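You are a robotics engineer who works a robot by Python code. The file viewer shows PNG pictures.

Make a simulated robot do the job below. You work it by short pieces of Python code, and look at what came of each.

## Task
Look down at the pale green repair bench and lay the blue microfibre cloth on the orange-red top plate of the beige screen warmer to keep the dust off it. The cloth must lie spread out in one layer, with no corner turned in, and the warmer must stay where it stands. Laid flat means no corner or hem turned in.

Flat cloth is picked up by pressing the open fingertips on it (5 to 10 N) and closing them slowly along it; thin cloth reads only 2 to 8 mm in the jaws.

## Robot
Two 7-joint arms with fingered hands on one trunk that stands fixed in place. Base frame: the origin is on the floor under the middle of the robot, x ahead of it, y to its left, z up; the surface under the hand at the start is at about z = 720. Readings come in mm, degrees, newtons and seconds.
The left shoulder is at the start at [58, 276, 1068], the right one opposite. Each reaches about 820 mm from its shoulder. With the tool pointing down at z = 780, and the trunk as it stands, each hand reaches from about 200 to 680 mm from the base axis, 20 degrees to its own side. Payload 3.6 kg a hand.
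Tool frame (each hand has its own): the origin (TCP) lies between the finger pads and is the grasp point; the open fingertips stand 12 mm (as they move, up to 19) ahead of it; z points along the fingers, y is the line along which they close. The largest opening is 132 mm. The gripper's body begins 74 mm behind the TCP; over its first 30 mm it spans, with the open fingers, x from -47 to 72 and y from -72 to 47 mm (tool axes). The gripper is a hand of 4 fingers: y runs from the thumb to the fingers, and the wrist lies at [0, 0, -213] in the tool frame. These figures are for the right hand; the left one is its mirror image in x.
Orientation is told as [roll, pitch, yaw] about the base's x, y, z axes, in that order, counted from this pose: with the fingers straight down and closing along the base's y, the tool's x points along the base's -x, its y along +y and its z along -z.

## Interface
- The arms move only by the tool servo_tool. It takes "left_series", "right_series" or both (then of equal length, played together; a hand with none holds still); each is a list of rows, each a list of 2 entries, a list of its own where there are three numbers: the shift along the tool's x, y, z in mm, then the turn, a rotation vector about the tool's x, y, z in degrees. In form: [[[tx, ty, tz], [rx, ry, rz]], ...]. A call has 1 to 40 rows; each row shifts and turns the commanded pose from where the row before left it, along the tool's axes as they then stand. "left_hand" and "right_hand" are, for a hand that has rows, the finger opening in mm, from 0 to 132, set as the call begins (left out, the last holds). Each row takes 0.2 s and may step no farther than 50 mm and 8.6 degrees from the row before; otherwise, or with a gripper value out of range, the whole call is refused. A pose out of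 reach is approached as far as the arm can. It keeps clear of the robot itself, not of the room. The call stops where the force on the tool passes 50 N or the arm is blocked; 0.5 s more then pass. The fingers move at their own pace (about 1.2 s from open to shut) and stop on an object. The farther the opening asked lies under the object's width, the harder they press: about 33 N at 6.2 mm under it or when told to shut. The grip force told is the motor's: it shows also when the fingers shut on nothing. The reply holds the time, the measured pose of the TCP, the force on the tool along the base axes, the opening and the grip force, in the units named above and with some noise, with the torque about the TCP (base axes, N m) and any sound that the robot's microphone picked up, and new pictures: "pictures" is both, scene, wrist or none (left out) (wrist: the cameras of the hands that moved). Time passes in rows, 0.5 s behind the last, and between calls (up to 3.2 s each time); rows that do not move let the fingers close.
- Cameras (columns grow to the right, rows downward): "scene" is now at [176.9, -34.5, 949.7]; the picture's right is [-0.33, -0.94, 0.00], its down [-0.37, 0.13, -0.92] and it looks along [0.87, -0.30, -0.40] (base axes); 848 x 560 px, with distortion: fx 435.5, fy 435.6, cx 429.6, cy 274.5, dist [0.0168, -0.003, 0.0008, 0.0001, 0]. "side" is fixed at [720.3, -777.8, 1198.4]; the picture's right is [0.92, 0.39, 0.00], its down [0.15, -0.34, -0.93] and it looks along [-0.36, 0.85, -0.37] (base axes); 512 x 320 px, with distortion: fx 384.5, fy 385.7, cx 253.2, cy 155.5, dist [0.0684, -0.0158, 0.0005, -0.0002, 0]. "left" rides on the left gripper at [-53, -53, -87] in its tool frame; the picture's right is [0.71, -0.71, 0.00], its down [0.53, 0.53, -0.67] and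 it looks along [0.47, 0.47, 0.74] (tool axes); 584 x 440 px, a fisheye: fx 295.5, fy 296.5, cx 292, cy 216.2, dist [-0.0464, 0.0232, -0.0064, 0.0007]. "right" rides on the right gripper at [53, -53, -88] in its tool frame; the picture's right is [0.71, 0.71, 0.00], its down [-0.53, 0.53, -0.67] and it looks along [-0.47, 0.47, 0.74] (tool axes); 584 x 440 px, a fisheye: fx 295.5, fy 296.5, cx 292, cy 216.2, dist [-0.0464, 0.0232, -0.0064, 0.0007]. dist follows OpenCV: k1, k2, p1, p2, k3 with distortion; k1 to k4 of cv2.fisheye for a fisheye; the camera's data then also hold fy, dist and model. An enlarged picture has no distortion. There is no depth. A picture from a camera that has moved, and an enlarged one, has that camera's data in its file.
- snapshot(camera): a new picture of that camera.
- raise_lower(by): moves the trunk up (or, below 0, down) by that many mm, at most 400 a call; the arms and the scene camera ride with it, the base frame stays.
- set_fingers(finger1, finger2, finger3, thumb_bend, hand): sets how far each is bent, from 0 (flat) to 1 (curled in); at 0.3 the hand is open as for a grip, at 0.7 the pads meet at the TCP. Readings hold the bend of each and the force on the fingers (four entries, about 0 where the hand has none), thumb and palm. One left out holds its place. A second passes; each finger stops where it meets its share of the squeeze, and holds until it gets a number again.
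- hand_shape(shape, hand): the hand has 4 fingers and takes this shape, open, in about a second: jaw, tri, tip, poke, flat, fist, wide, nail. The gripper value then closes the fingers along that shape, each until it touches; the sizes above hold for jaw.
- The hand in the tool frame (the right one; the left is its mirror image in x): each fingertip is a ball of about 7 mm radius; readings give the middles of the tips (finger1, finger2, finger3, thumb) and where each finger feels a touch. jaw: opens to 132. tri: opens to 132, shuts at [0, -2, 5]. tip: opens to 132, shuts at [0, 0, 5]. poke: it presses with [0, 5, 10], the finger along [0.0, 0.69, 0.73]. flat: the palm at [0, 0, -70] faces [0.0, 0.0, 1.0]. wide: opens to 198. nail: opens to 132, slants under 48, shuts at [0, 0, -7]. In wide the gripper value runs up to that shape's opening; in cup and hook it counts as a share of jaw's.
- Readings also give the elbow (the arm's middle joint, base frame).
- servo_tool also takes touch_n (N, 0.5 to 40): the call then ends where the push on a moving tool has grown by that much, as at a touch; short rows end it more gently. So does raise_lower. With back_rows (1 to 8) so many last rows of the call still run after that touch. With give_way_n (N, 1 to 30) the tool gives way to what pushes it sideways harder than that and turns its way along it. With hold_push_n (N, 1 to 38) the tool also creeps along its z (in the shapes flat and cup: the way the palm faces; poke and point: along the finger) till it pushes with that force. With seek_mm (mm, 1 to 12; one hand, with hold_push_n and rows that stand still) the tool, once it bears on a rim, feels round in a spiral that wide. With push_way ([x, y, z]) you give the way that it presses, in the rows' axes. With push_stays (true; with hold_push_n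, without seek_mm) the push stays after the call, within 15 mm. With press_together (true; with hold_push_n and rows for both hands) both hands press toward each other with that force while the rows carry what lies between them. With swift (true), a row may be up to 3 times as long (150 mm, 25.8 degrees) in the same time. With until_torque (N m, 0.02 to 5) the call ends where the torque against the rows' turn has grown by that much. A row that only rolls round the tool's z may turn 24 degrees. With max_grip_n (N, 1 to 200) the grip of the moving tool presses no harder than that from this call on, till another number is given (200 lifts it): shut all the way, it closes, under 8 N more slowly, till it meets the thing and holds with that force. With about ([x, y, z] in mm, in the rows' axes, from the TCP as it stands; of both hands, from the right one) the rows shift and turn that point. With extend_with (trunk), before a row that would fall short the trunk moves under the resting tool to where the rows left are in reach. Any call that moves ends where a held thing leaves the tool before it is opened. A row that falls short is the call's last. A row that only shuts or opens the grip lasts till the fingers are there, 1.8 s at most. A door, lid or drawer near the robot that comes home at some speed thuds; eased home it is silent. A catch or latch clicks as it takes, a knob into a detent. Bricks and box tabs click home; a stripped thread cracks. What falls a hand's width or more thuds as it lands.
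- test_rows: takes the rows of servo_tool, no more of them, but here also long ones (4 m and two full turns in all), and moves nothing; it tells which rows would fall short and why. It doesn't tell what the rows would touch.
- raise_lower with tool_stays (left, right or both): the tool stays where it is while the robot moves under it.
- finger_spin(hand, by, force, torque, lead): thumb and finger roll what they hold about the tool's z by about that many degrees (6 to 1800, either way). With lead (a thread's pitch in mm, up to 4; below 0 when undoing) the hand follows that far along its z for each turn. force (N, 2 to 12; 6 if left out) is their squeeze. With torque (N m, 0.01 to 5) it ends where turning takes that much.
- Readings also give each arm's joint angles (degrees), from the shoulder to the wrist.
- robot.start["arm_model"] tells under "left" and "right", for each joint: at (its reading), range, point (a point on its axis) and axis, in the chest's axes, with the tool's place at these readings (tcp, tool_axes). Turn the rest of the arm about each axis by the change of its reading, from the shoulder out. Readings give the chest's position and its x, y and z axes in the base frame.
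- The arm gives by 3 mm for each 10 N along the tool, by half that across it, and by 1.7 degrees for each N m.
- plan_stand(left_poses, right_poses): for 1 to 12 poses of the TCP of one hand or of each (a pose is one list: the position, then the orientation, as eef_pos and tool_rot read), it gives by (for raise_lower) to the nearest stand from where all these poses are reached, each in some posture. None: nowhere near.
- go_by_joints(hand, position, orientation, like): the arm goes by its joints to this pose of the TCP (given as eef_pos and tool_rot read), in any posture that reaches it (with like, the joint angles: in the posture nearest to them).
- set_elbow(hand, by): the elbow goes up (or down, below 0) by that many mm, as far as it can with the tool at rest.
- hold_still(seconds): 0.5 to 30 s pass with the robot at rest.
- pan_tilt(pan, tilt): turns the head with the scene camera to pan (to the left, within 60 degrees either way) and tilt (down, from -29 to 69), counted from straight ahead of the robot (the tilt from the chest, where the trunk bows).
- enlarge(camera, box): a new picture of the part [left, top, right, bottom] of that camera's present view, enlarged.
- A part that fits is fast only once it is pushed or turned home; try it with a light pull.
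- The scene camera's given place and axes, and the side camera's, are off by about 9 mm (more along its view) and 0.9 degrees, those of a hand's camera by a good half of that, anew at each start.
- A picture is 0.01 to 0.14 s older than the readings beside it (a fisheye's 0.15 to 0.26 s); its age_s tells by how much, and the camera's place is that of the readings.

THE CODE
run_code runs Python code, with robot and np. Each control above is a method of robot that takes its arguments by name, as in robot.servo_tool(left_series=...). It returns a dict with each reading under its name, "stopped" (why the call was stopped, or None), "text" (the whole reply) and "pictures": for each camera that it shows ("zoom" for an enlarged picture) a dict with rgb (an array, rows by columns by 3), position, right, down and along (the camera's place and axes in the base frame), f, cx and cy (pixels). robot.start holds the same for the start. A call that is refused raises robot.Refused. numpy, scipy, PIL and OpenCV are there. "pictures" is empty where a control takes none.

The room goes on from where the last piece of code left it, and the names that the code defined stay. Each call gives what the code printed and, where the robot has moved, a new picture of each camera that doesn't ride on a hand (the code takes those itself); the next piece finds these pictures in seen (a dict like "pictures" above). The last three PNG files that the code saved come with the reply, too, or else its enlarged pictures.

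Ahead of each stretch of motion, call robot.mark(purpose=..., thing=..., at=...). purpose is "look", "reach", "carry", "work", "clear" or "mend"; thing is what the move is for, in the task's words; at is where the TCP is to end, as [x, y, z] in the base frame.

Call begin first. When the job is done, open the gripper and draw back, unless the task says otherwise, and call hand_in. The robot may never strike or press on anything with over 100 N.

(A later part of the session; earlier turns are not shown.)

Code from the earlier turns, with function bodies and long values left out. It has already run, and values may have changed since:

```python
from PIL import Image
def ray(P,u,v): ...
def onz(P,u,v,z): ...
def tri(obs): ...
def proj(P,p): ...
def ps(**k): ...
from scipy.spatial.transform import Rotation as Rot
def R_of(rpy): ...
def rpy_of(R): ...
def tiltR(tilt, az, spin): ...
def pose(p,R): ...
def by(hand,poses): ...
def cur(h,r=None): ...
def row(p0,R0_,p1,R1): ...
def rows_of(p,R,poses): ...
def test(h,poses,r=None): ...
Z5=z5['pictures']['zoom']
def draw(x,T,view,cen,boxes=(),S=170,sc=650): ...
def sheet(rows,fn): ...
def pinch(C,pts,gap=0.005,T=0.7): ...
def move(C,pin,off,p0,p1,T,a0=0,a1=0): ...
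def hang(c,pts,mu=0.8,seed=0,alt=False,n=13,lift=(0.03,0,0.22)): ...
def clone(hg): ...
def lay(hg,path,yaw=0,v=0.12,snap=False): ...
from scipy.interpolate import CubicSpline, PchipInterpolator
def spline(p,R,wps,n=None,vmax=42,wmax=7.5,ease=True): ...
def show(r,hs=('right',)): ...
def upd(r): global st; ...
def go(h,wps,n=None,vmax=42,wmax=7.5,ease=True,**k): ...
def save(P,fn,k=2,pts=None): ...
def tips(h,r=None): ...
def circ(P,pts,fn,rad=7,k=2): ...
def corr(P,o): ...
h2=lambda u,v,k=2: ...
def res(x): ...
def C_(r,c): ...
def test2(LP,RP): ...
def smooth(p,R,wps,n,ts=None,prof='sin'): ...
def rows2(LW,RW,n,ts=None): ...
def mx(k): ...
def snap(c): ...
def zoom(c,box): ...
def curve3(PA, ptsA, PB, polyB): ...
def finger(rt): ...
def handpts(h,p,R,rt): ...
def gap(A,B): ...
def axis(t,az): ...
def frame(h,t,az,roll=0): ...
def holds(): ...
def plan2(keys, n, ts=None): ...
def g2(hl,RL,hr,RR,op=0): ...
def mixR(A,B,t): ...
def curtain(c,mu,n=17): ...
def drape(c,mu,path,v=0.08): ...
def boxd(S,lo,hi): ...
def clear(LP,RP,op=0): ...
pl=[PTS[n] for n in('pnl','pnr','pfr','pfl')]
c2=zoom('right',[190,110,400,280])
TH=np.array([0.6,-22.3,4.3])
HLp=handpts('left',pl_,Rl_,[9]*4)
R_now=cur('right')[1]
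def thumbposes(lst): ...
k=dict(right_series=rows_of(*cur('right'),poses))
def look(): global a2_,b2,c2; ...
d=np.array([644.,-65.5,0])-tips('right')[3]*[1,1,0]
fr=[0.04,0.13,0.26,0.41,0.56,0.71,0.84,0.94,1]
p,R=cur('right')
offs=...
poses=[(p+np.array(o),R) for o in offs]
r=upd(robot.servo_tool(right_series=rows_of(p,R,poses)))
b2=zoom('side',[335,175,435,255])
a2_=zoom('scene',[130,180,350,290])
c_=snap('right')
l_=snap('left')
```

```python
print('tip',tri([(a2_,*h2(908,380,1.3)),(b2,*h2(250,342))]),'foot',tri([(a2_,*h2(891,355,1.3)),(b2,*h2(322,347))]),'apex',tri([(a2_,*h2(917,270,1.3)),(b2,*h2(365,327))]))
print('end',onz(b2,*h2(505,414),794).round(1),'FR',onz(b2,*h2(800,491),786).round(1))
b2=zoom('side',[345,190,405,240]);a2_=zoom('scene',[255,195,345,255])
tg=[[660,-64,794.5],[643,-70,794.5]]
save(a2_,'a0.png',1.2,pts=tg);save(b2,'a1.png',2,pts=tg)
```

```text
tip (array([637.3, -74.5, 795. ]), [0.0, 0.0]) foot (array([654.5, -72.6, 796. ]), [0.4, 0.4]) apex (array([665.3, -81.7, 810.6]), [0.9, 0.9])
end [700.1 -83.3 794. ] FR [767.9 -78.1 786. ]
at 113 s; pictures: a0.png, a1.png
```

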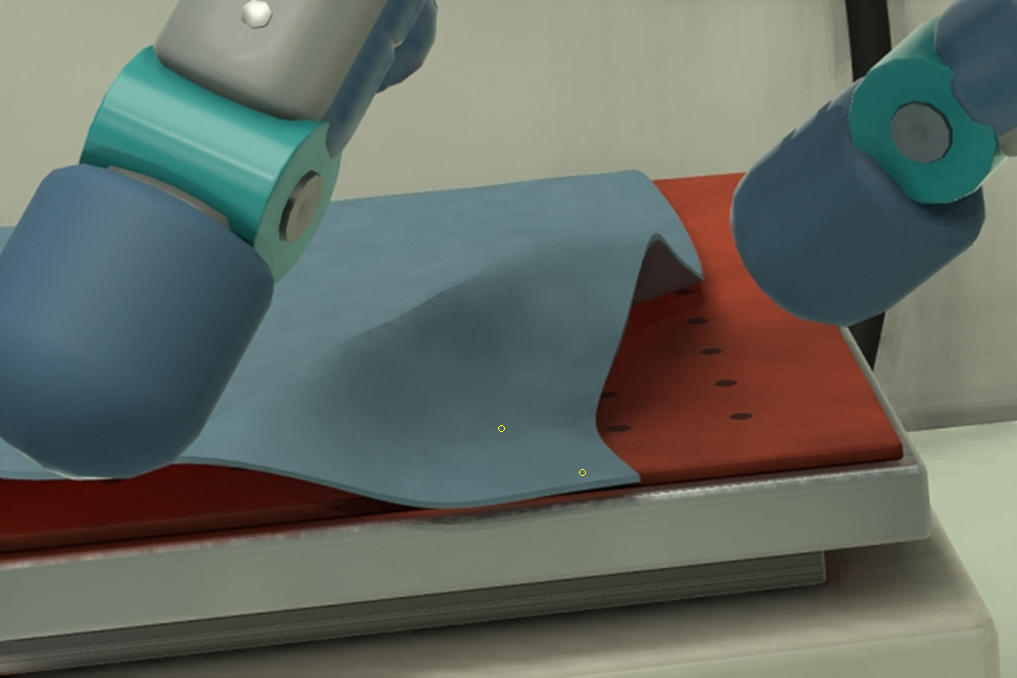

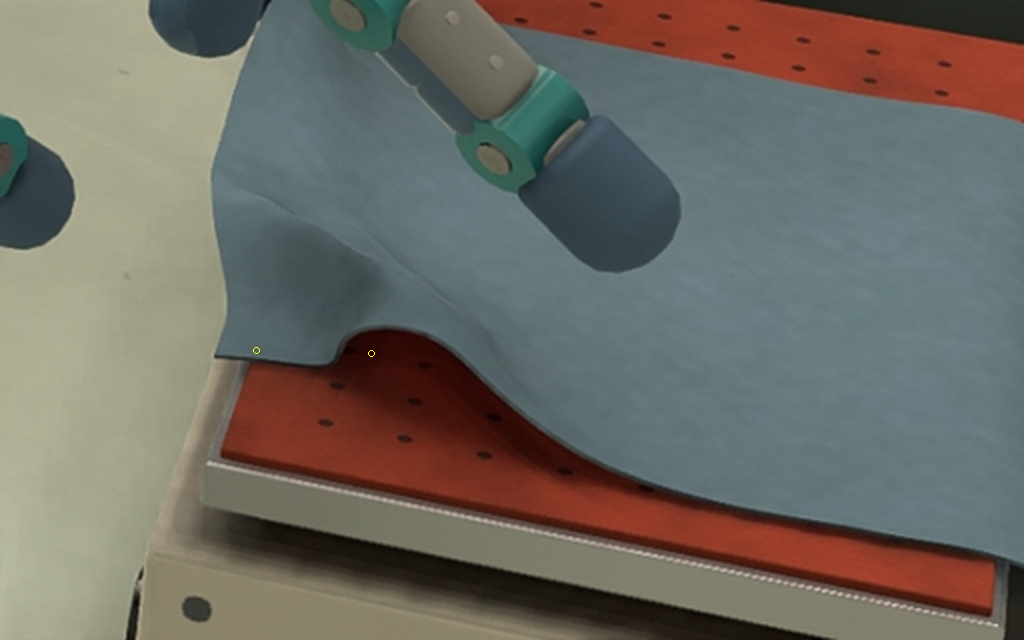

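```python
t0_=tips('right')[3];print(t0_)
way=np.array([t0_,(635,-73,822),(652,-62,813),(657.5,-58.5,807.5)]);s_=np.r_[0,np.cumsum(np.linalg.norm(np.diff(way,axis=0),axis=1))]
pts=PchipInterpolator(s_,way)(np.linspace(0,s_[-1],14)[1:])
poses=thumbposes([(*q,14) for q in pts]+[(657.5,-58.5,z,14) for z in (805.5,804,802.5,801,799.5)])
print([int(gap(HLp,handpts('right',p,Rn,[96,22,96,22]))) for p,Rn in poses])
robot.mark(purpose='mend',thing='ripple in the blue microfibre cloth',at=[float(x) for x in poses[-4][0]])
r=upd(robot.servo_tool(right_series=rows_of(*cur('right'),poses),touch_n=2.5));show(r);print(tips('right').round(1))
assert r['stopped'] and tips('right')[3][2]<807 and tips('right')[3][0]>653
p,R=cur('right');d=np.array([642.5,-64,0])-tips('right')[3]*[1,1,0];print(d)
poses=[(p+d*f,R) for f in [0.06,0.2,0.38,0.57,0.75,0.9,1]]
robot.mark(purpose='mend',thing='ripple in the blue microfibre cloth',at=[float(x) for x in p+d])
r=upd(robot.servo_tool(right_series=rows_of(p,R,poses),hold_push_n=2.5,push_way=[float(x) for x in R.T@[0,0,-1]]));show(r);print(tips('right').round(1))
look()
```

```text
[609.19403408 -87.82407871 829.4108099 ]
[65, 60, 56, 52, 48, 44, 41, 37, 34, 31, 29, 27, 26, 27, 27, 28, 29, 29]
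stopped stopped in row 17 (right hand): the force on the tool changed by as much as was asked; the commanded pose now lies on the row's line, as far along as the tool got t 116.5
right {'eef_pos': [666.6, -39.7, 817.0], 'tool_rot': [23.6, -4.4, -29.5], 'wrist_force': [-0.4, -0.4, 0.1], 'wrist_torque': [0.02, 0.0, -0.01], 'grip_width': 30.2, 'grip_force': 0.1, 'shape': 'tip', 'bend': [0.05, 0.61, 0.05, 0.61], 'finger forces': [0.0, 0.0, 0.0, 0.0, 0.0, 0.1], 'fingertips': [[96.1, 0.4, -9.3], [-0.4, 21.2, 4.3], [-95.6, -0.6, -9.3], [-0.3, -21.6, 5.8]], 'joint angles': [83.1, 17.8, -55.7, 42.9, 75.6, -69.6, -24.1], 'elbow': [368.5, -262.0, 1007.0]}
[[581.    4.9 818.3]
 [677.1 -21.3 821.6]
 [746.9 -90.  832.6]
 [659.2 -55.6 803.1]]
[-16.68931498  -8.41888986   0.        ]
stopped None t 118.5
right {'eef_pos': [649.8, -47.5, 816.4], 'tool_rot': [23.7, -4.5, -29.4], 'wrist_force': [1.0, 1.5, 3.3], 'wrist_torque': [-0.04, -0.05, 0.05], 'grip_width': 29.7, 'grip_force': 0.0, 'shape': 'tip', 'bend': [0.05, 0.61, 0.05, 0.61], 'finger forces': [0.1, 0.1, 0.0, 0.0, 0.0, 0.0], 'fingertips': [[96.1, 0.4, -9.3], [-0.4, 21.2, 4.3], [-95.6, -0.6, -9.3], [0.3, -20.2, 5.8]], 'joint angles': [80.3, 22.2, -56.1, 53.2, 74.1, -70.6, -18.8], 'elbow': [363.5, -292.2, 999.1]}
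[[564.1  -3.1 817.5]
 [660.2 -29.1 821. ]
 [730.2 -97.7 832.1]
 [642.5 -62.  803. ]]
at 119 s; pictures: scene, side, a0.png, a1.png, a2.png
```

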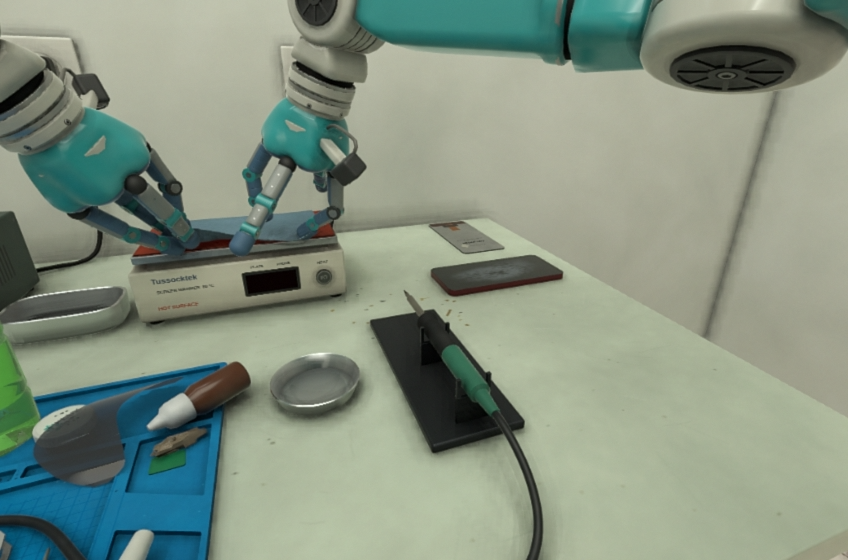

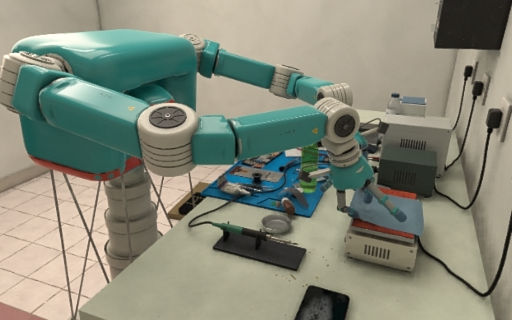

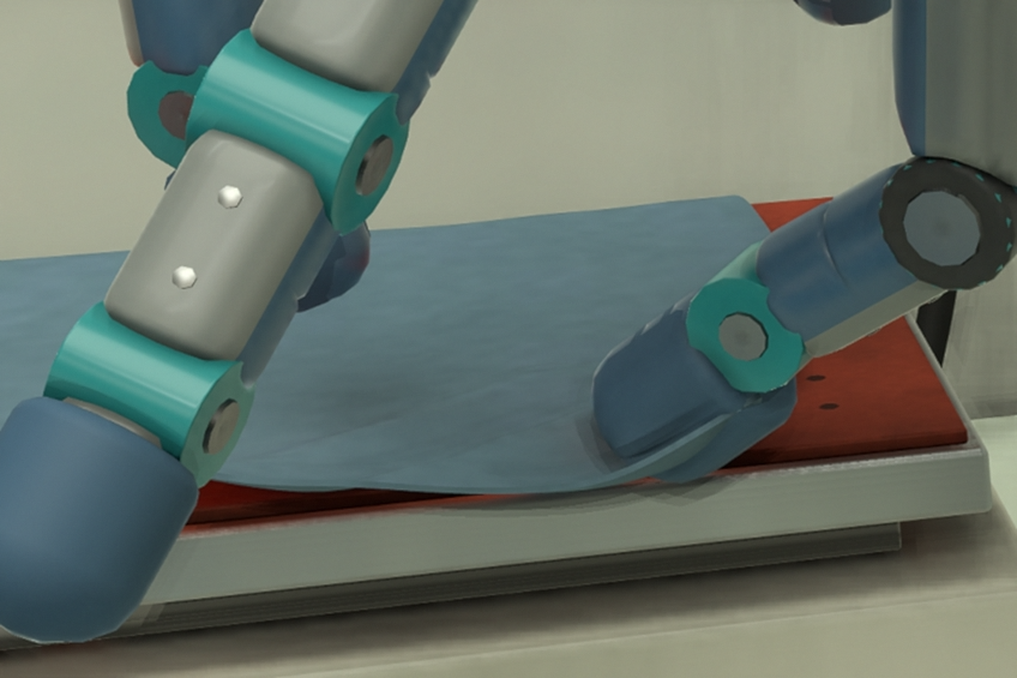

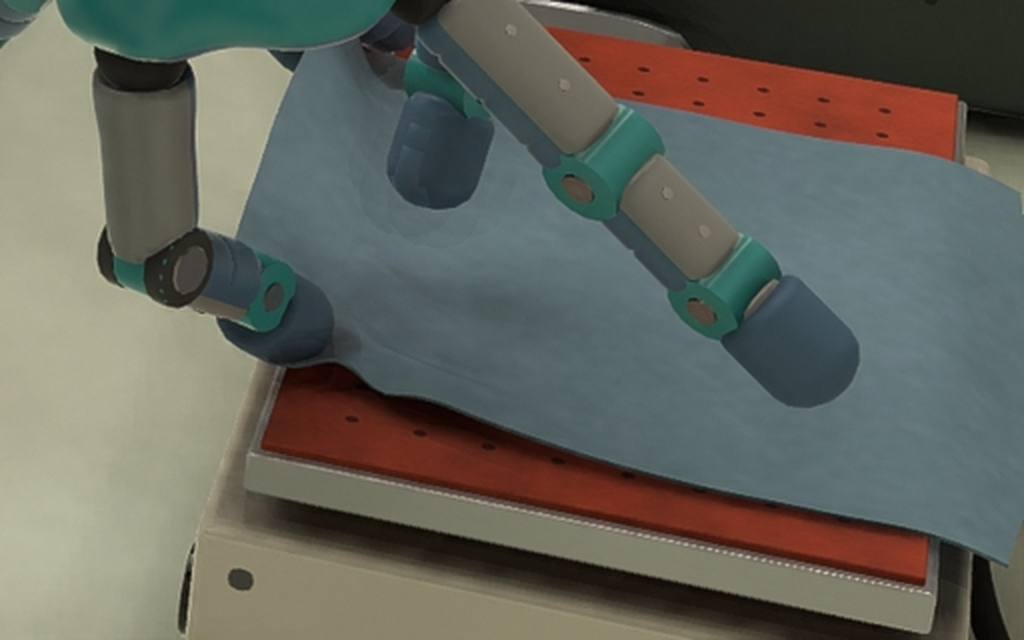

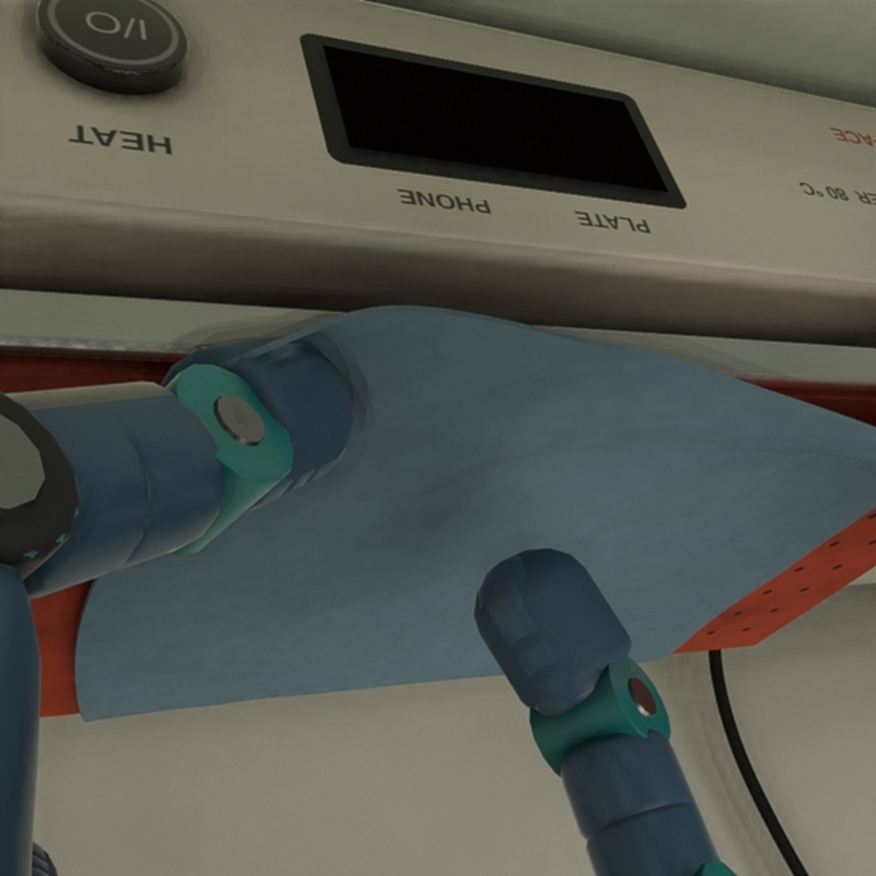

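```python
p,R=cur('right');q,Q=cur('left')
RP=[(p+np.array(o),R) for o in [(0,0,2),(0,0,6),(-0.5,-0.5,11),(-2,-2,17),(-5,-5,24),(-9,-9,31),(-13,-13,37),(-16,-16,42),(-18,-18,45),(-19,-19,46)]]
LP=[(q+np.array(o),Q) for o in [(0,0,0),(0,0,0),(-1,0,0),(-4,1,0),(-9,2,1),(-15,4,3),(-21,6,7),(-26,7,13),(-29,8,19),(-30,8,22)]]
clear(LP,RP,14);print([int(gap(handpts('left',*a,[24]*4),handpts('right',*b,[96,22,96,22]))) for a,b in zip(LP,RP)])
k=dict(left_series=rows_of(q,Q,LP),right_series=rows_of(p,R,RP));print(robot.test_rows(**k)['text'][:40])
robot.mark(purpose='clear',thing='blue microfibre cloth',at=[float(x) for x in LP[-1][0]])
r=upd(robot.servo_tool(**k,left_hand=34));show(r,('left','right'))
b2=zoom('side',[335,175,435,255]);a2_=zoom('scene',[120,180,350,295]);c_=snap('right');l_=snap('left')
save(a2_,'a0.png',1.3);save(b2,'a1.png',2)
Image.fromarray(np.hstack([l_['rgb'],c_['rgb']])).resize((1752,660),Image.LANCZOS).save('a2.png')
```

```text
warmer L [8, 9, 13, 20, 34, 38] R [2, 11, 24, 38, 47, 48]
body L [14, 15, 20, 32, 46, 49] R [18, 27, 40, 53, 61, 62]
plug L [248, 249, 257, 269, 277, 278] R [127, 127, 132, 140, 145, 146]
bottle L [41, 40, 35, 24, 19, 19] R [136, 137, 139, 145, 148, 149]
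[32, 30, 29, 30, 32, 38, 43, 47, 49, 50]
every row is in reach
left fingertips at
stopped None t 124.5
left {'eef_pos': [603.3, 62.7, 840.2], 'tool_rot': [-36.7, -3.6, 39.9], 'wrist_force': [-0.7, 0.0, 0.2], 'wrist_torque': [-0.02, 0.0, 0.03], 'grip_width': 35.3, 'grip_force': 0.1, 'shape': 'jaw', 'bend': [0.6, 0.59, 0.6, 0.59], 'finger forces': [0.0, 0.0, 0.0, 0.0, 0.1, 0.1], 'fingertips': [[-23.8, -0.3, 4.6], [-0.5, 23.9, 4.5], [23.8, 0.0, 4.5], [0.3, -24.0, 5.5]], 'joint angles': [72.2, 38.1, -57.7, 87.3, -114.1, 61.1, 10.4], 'elbow': [343.8, 385.7, 987.0]}
right {'eef_pos': [631.3, -66.7, 860.0], 'tool_rot': [23.7, -4.4, -29.4], 'wrist_force': [-0.1, -0.2, -0.1], 'wrist_torque': [-0.03, 0.04, 0.01], 'grip_width': 30.4, 'grip_force': 0.1, 'shape': 'tip', 'bend': [0.05, 0.61, 0.05, 0.61], 'finger forces': [0.1, 0.1, 0.1, 0.0, 0.0, 0.1], 'fingertips': [[96.1, 0.4, -9.3], [-0.4, 21.2, 4.3], [-95.6, -0.6, -9.3], [0.0, -22.0, 5.2]], 'joint angles': [80.5, 29.1, -53.9, 65.3, 75.1, -76.2, -13.3], 'elbow': [362.9, -327.1, 1013.2]}
at 125 s; pictures: scene, side, a0.png, a1.png, a2.png
```

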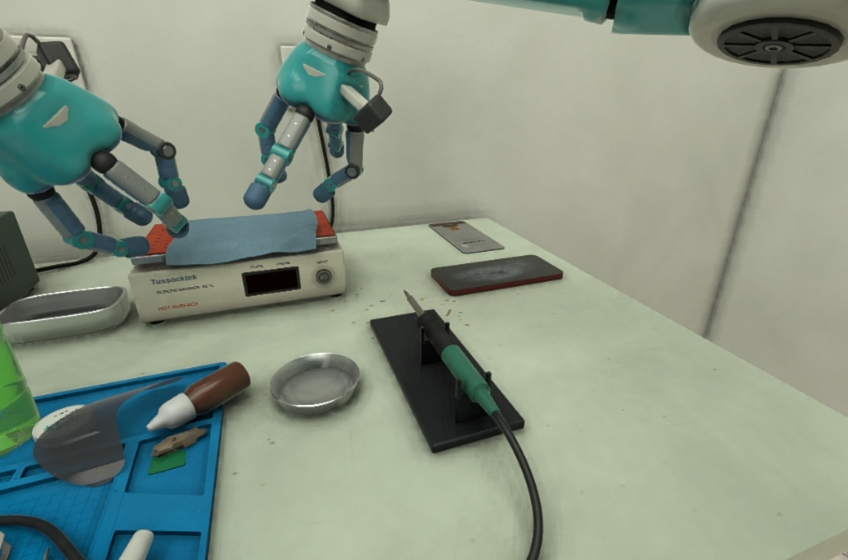

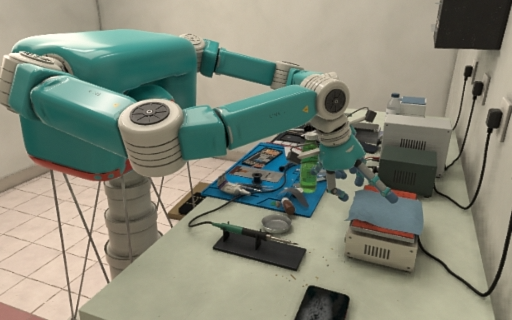

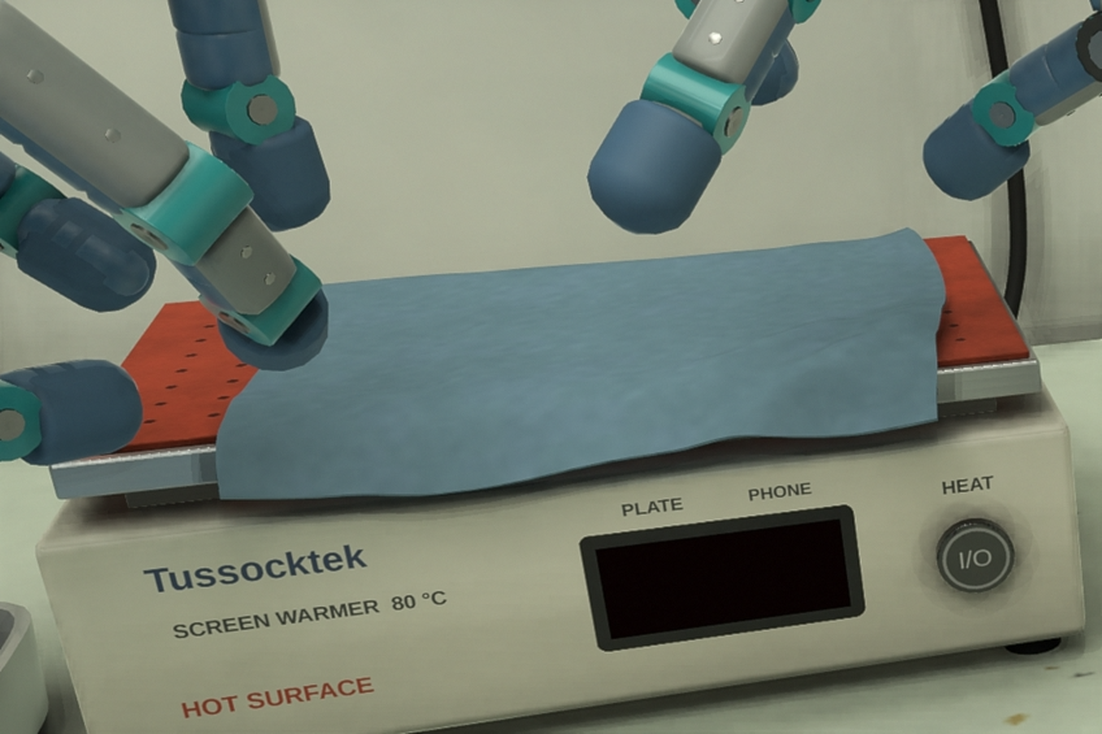

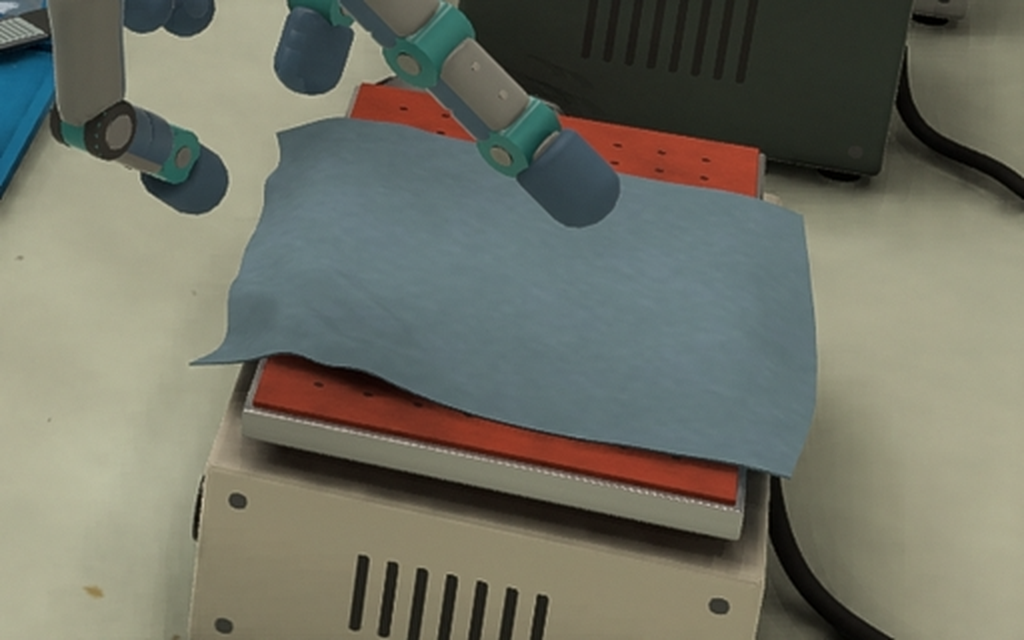

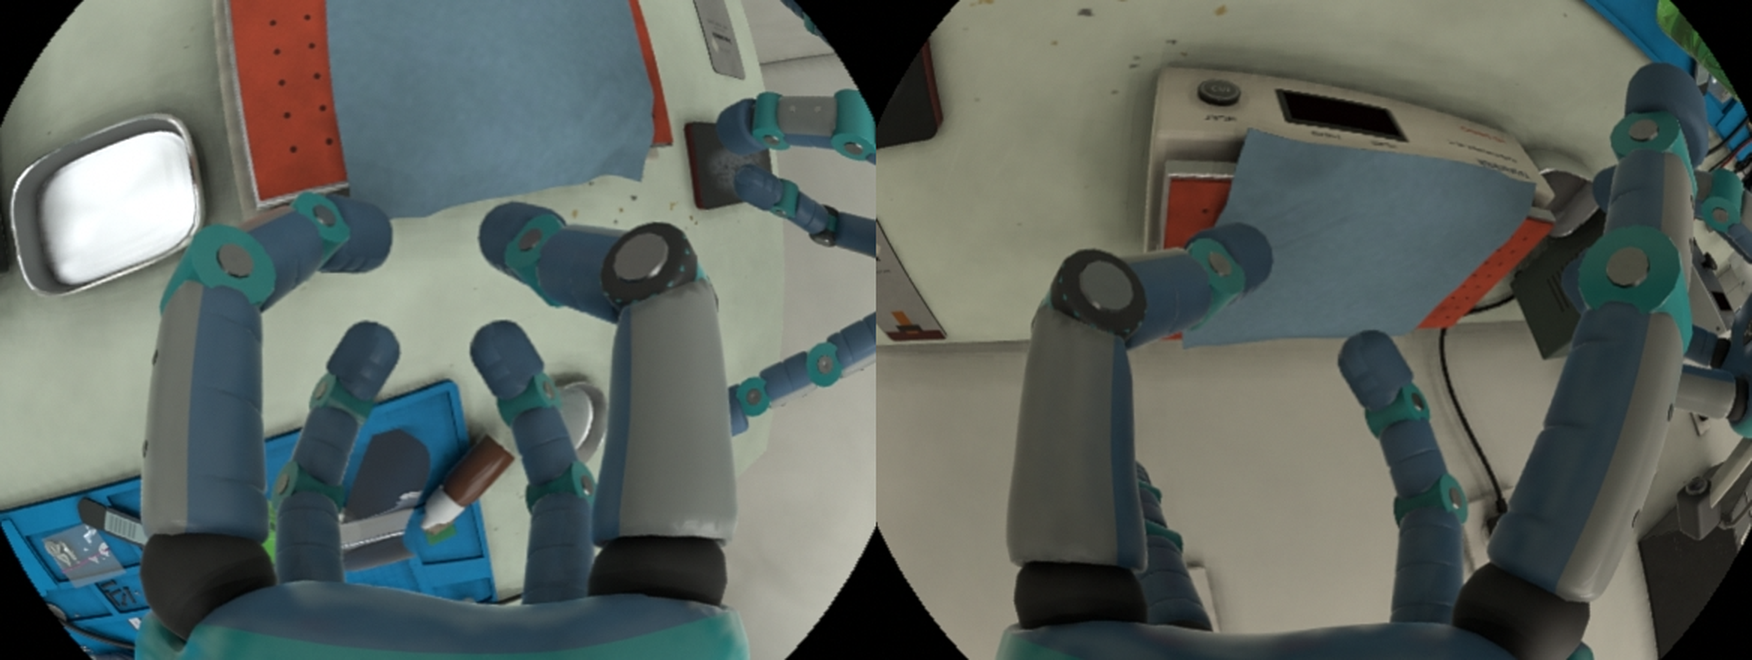

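```python
LW=[((602,72,920),frame('left',34,-43)),((545,135,1020),frame('left',28,-35))]
RW=[((600,-115,915),mixR(cur('right')[1],tiltR(15,30,-25),.5)),((520,-190,990),tiltR(15,30,-25))]
n=13;LP=smooth(*cur('left'),LW,n,[.42,1]);RP=smooth(*cur('right'),RW,n,[.42,1])
op=lambda i:min(73,24+10*(i+1))
print('gap',[int(gap(handpts('left',*a,[op(i)]*4),handpts('right',*b,[96,op(i),96,op(i)]))) for i,(a,b) in enumerate(zip(LP,RP))])
print('bottle',[int(boxd(handpts('left',*a,[op(i)]*4),np.array([463,132,720]),np.array([513,182,886]))) for i,a in enumerate(LP)])
print('cloth',[int(min(boxd(handpts(h,*a,[op(i)]*4),np.array([620,-104,720]),np.array([772,97,800])) for h,a in(('left',LP[i]),('right',RP[i])))) for i in range(n)])
k=dict(left_series=rows_of(*cur('left'),LP),right_series=rows_of(*cur('right'),RP));t=robot.test_rows(**k)['text'];print(mx(k),t[:60])
```

```text
gap [48, 48, 44, 40, 43, 64, 89, 116, 142, 166, 184, 194, 198]
bottle [21, 26, 35, 41, 41, 40, 37, 41, 52, 65, 77, 85, 88]
cloth [27, 32, 40, 52, 69, 90, 116, 143, 169, 184, 195, 202, 205]
{'left_series': array([25.8,  1.5]), 'right_series': array([26.3,  1.6])} every row is in reach
left fingertips at the last pose, as n
at 125 s; pictures: scene, side
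```

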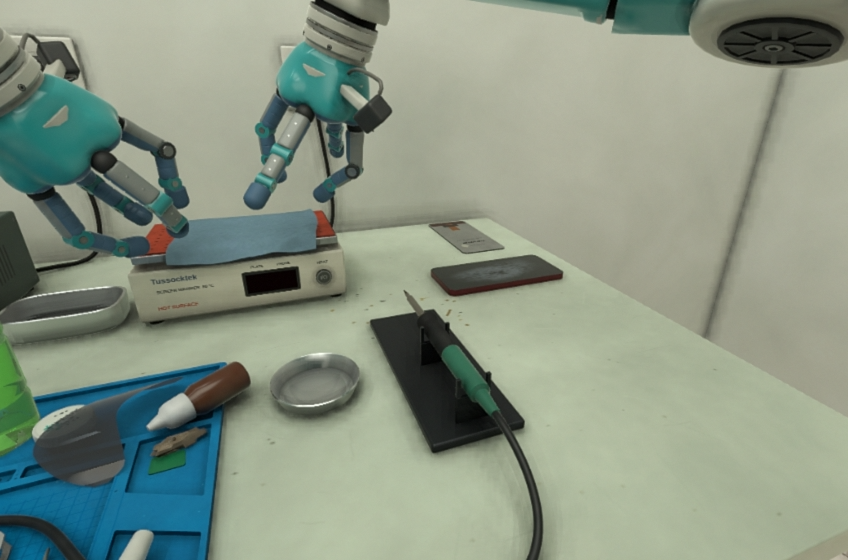

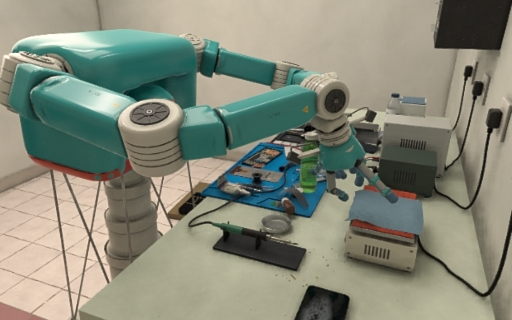

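```python
robot.mark(purpose='clear',thing='blue microfibre cloth',at=[520,-190,990])
r=upd(robot.servo_tool(**k,left_hand=132,right_hand=132));show(r,('left','right'))
b2=zoom('side',[335,175,435,275]);a2_=zoom('scene',[110,180,370,350]);l_=snap('left')
save(a2_,'a0.png',1.2,pts=pl);save(b2,'a1.png',2,pts=pl);save(l_,'a2.png',1.8)
```

```text
stopped None t 127.7
left {'eef_pos': [544.5, 135.0, 1021.3], 'tool_rot': [-27.3, -6.3, 43.4], 'wrist_force': [0.4, 1.0, 0.2], 'wrist_torque': [-0.01, 0.0, 0.02], 'grip_width': 131.9, 'grip_force': 0.0, 'shape': 'jaw', 'bend': [0.3, 0.29, 0.3, 0.3], 'finger forces': [0.0, 0.0, 0.0, 0.1, 0.0, 0.1], 'fingertips': [[-73.2, -0.1, 6.0], [0.0, 72.6, 5.6], [71.8, -0.4, 5.1], [-0.2, -73.0, 4.9]], 'joint angles': [88.3, 51.7, -49.7, 98.0, -96.4, 87.5, 16.3], 'elbow': [329.2, 427.6, 1100.3]}
right {'eef_pos': [520.0, -191.0, 992.8], 'tool_rot': [12.4, -8.6, -26.0], 'wrist_force': [0.2, 0.9, -0.6], 'wrist_torque': [0.0, -0.01, 0.0], 'grip_width': 131.2, 'grip_force': 0.1, 'shape': 'tip', 'bend': [0.05, 0.3, 0.05, 0.3], 'finger forces': [0.0, 0.0, 0.0, 0.1, 0.0, 0.0], 'fingertips': [[96.1, 0.4, -9.3], [-0.1, 72.6, 4.8], [-95.6, -0.6, -9.3], [0.7, -72.2, 5.7]], 'joint angles': [84.3, 53.7, -46.9, 97.7, 87.2, -100.0, -4.4], 'elbow': [324.1, -439.5, 1086.7]}
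at 128 s; pictures: scene, side, a0.png, a1.png, a2.png
```

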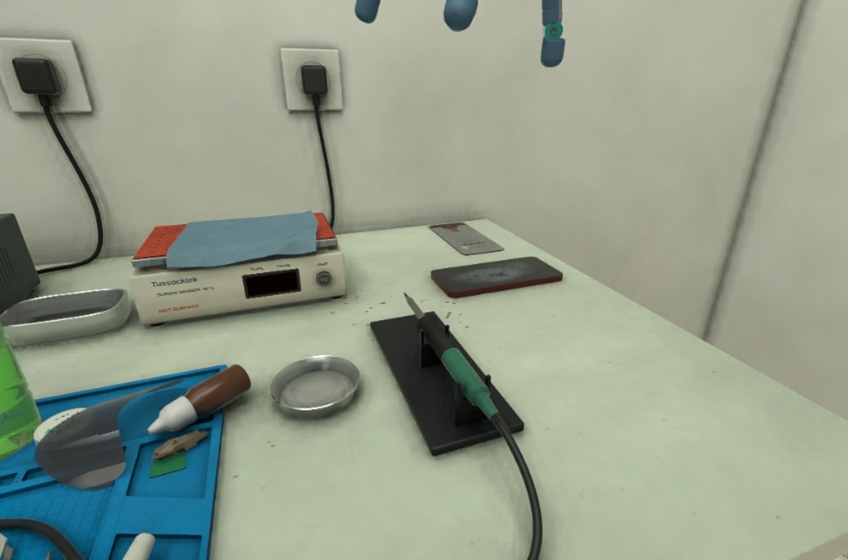

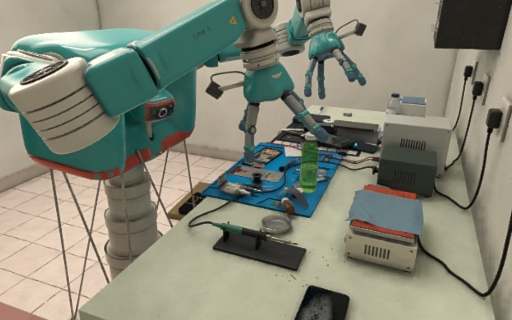

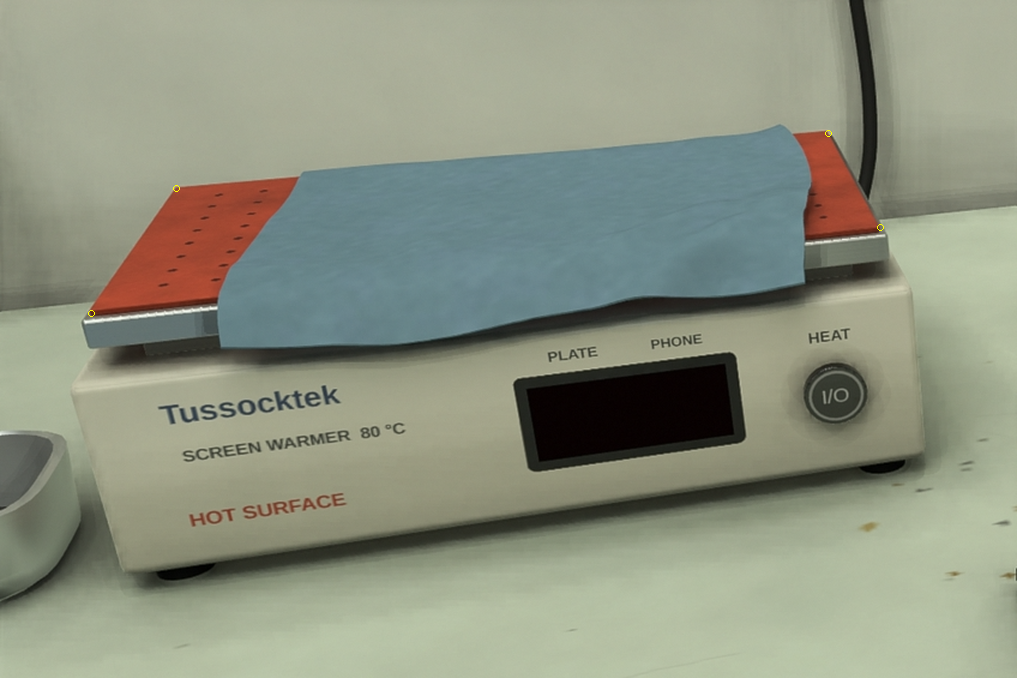

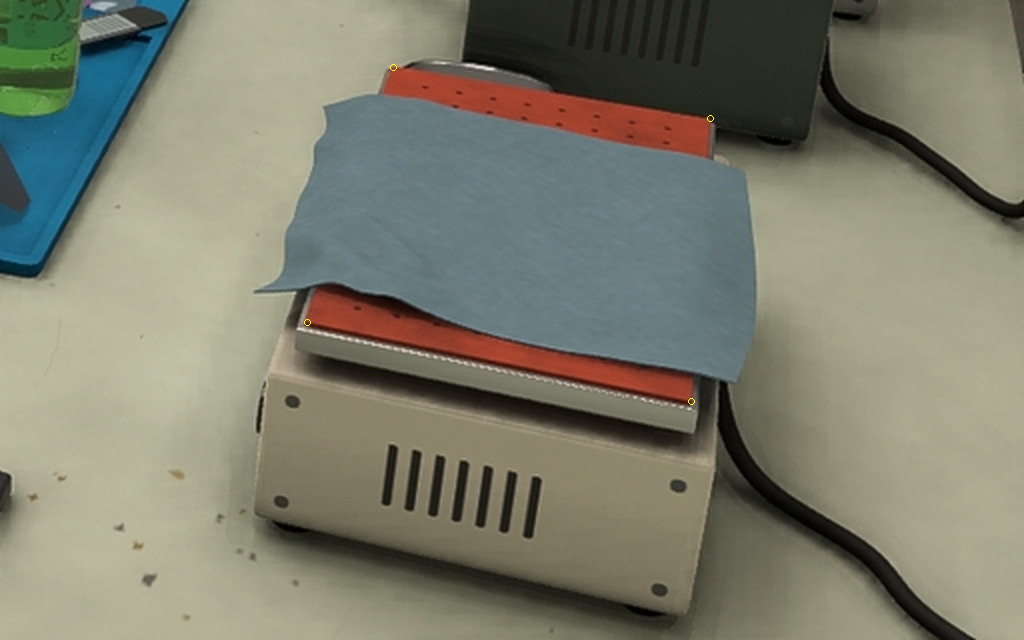

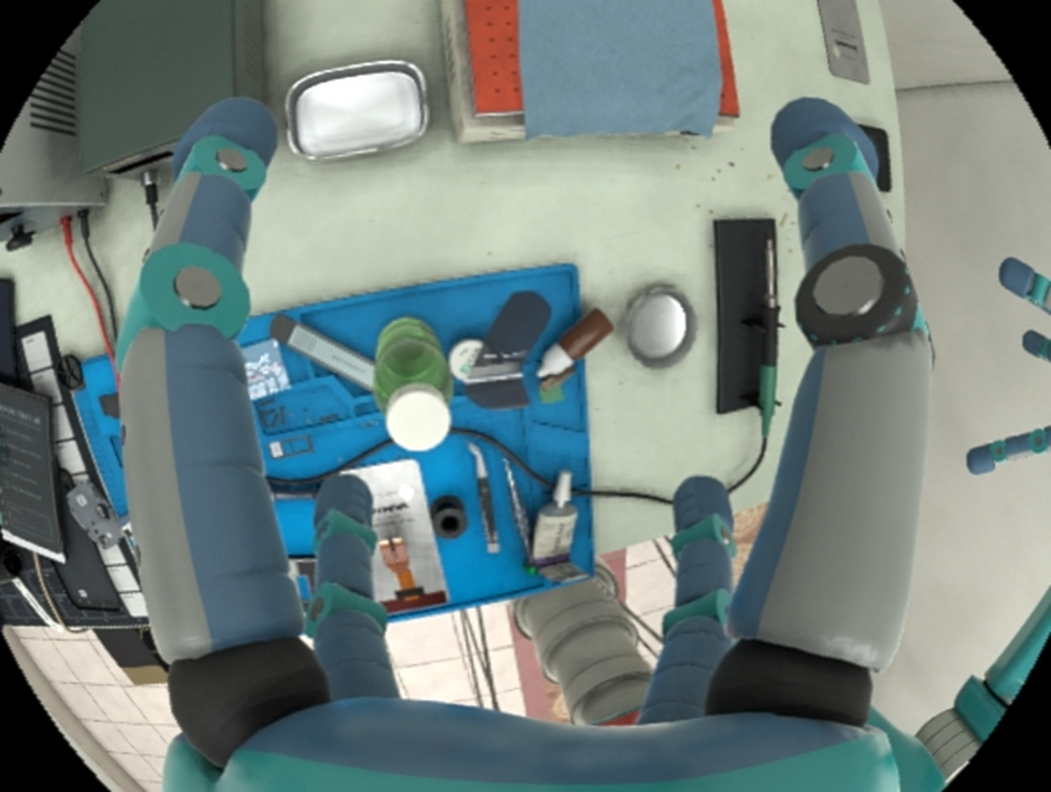

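```python
n5=robot.enlarge(camera='side',box=[190,110,350,280])['pictures']['zoom']
Image.fromarray(np.hstack([Z5['rgb'],n5['rgb']])).resize((1792,560),Image.LANCZOS).save('cmp.png')
print([tri([(a2_,*h2(*a,1.2)),(b2,*h2(*b))]) for a,b in [((220,347),(323,106)),((804,284),(254,292))]],onz(b2,*h2(735,382),788).round(),onz(b2,*h2(745,171),788).round())
```

```text
[(array([622.6,  63.1, 787.5]), [0.3, 0.3]), (array([623.2, -76.6, 786.6]), [0.2, 0.2])] [765. -76. 788.] [766.  67. 788.]
at 128 s; pictures: cmp.png
```

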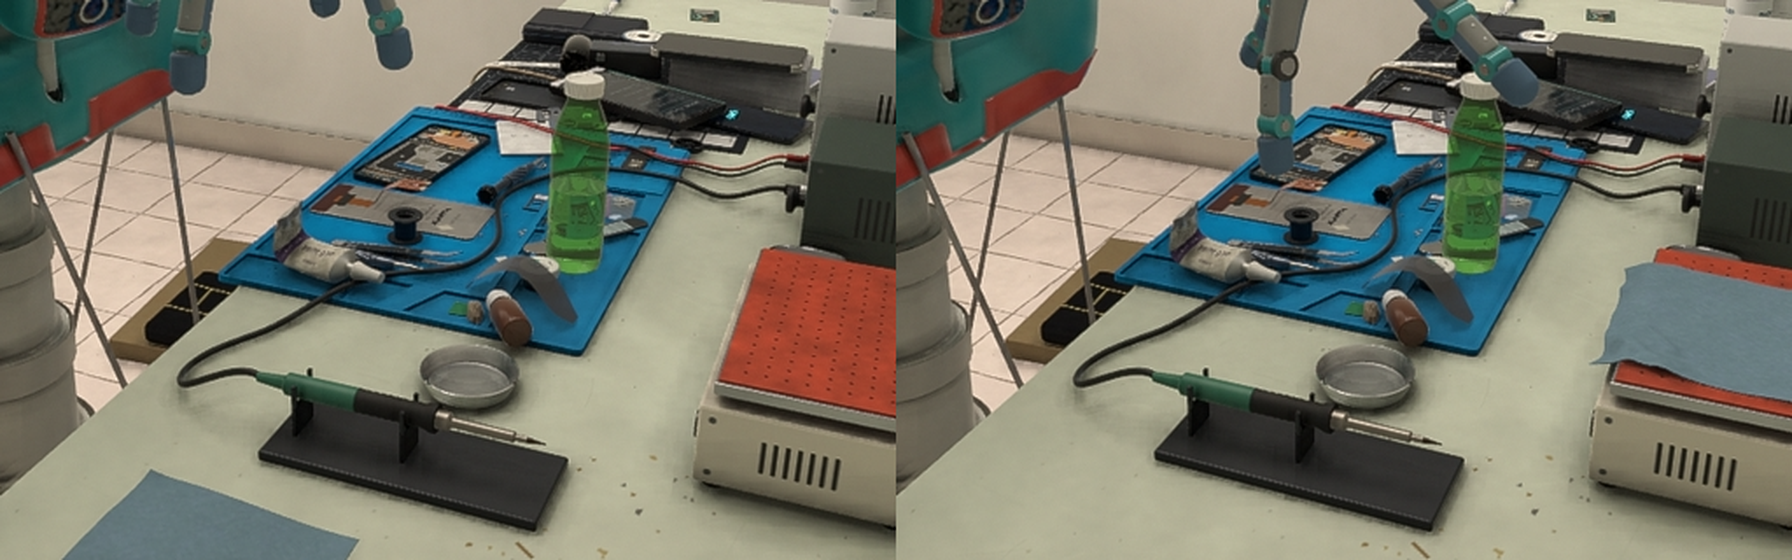

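Request:
hand_in()

```text
Handed in.
```

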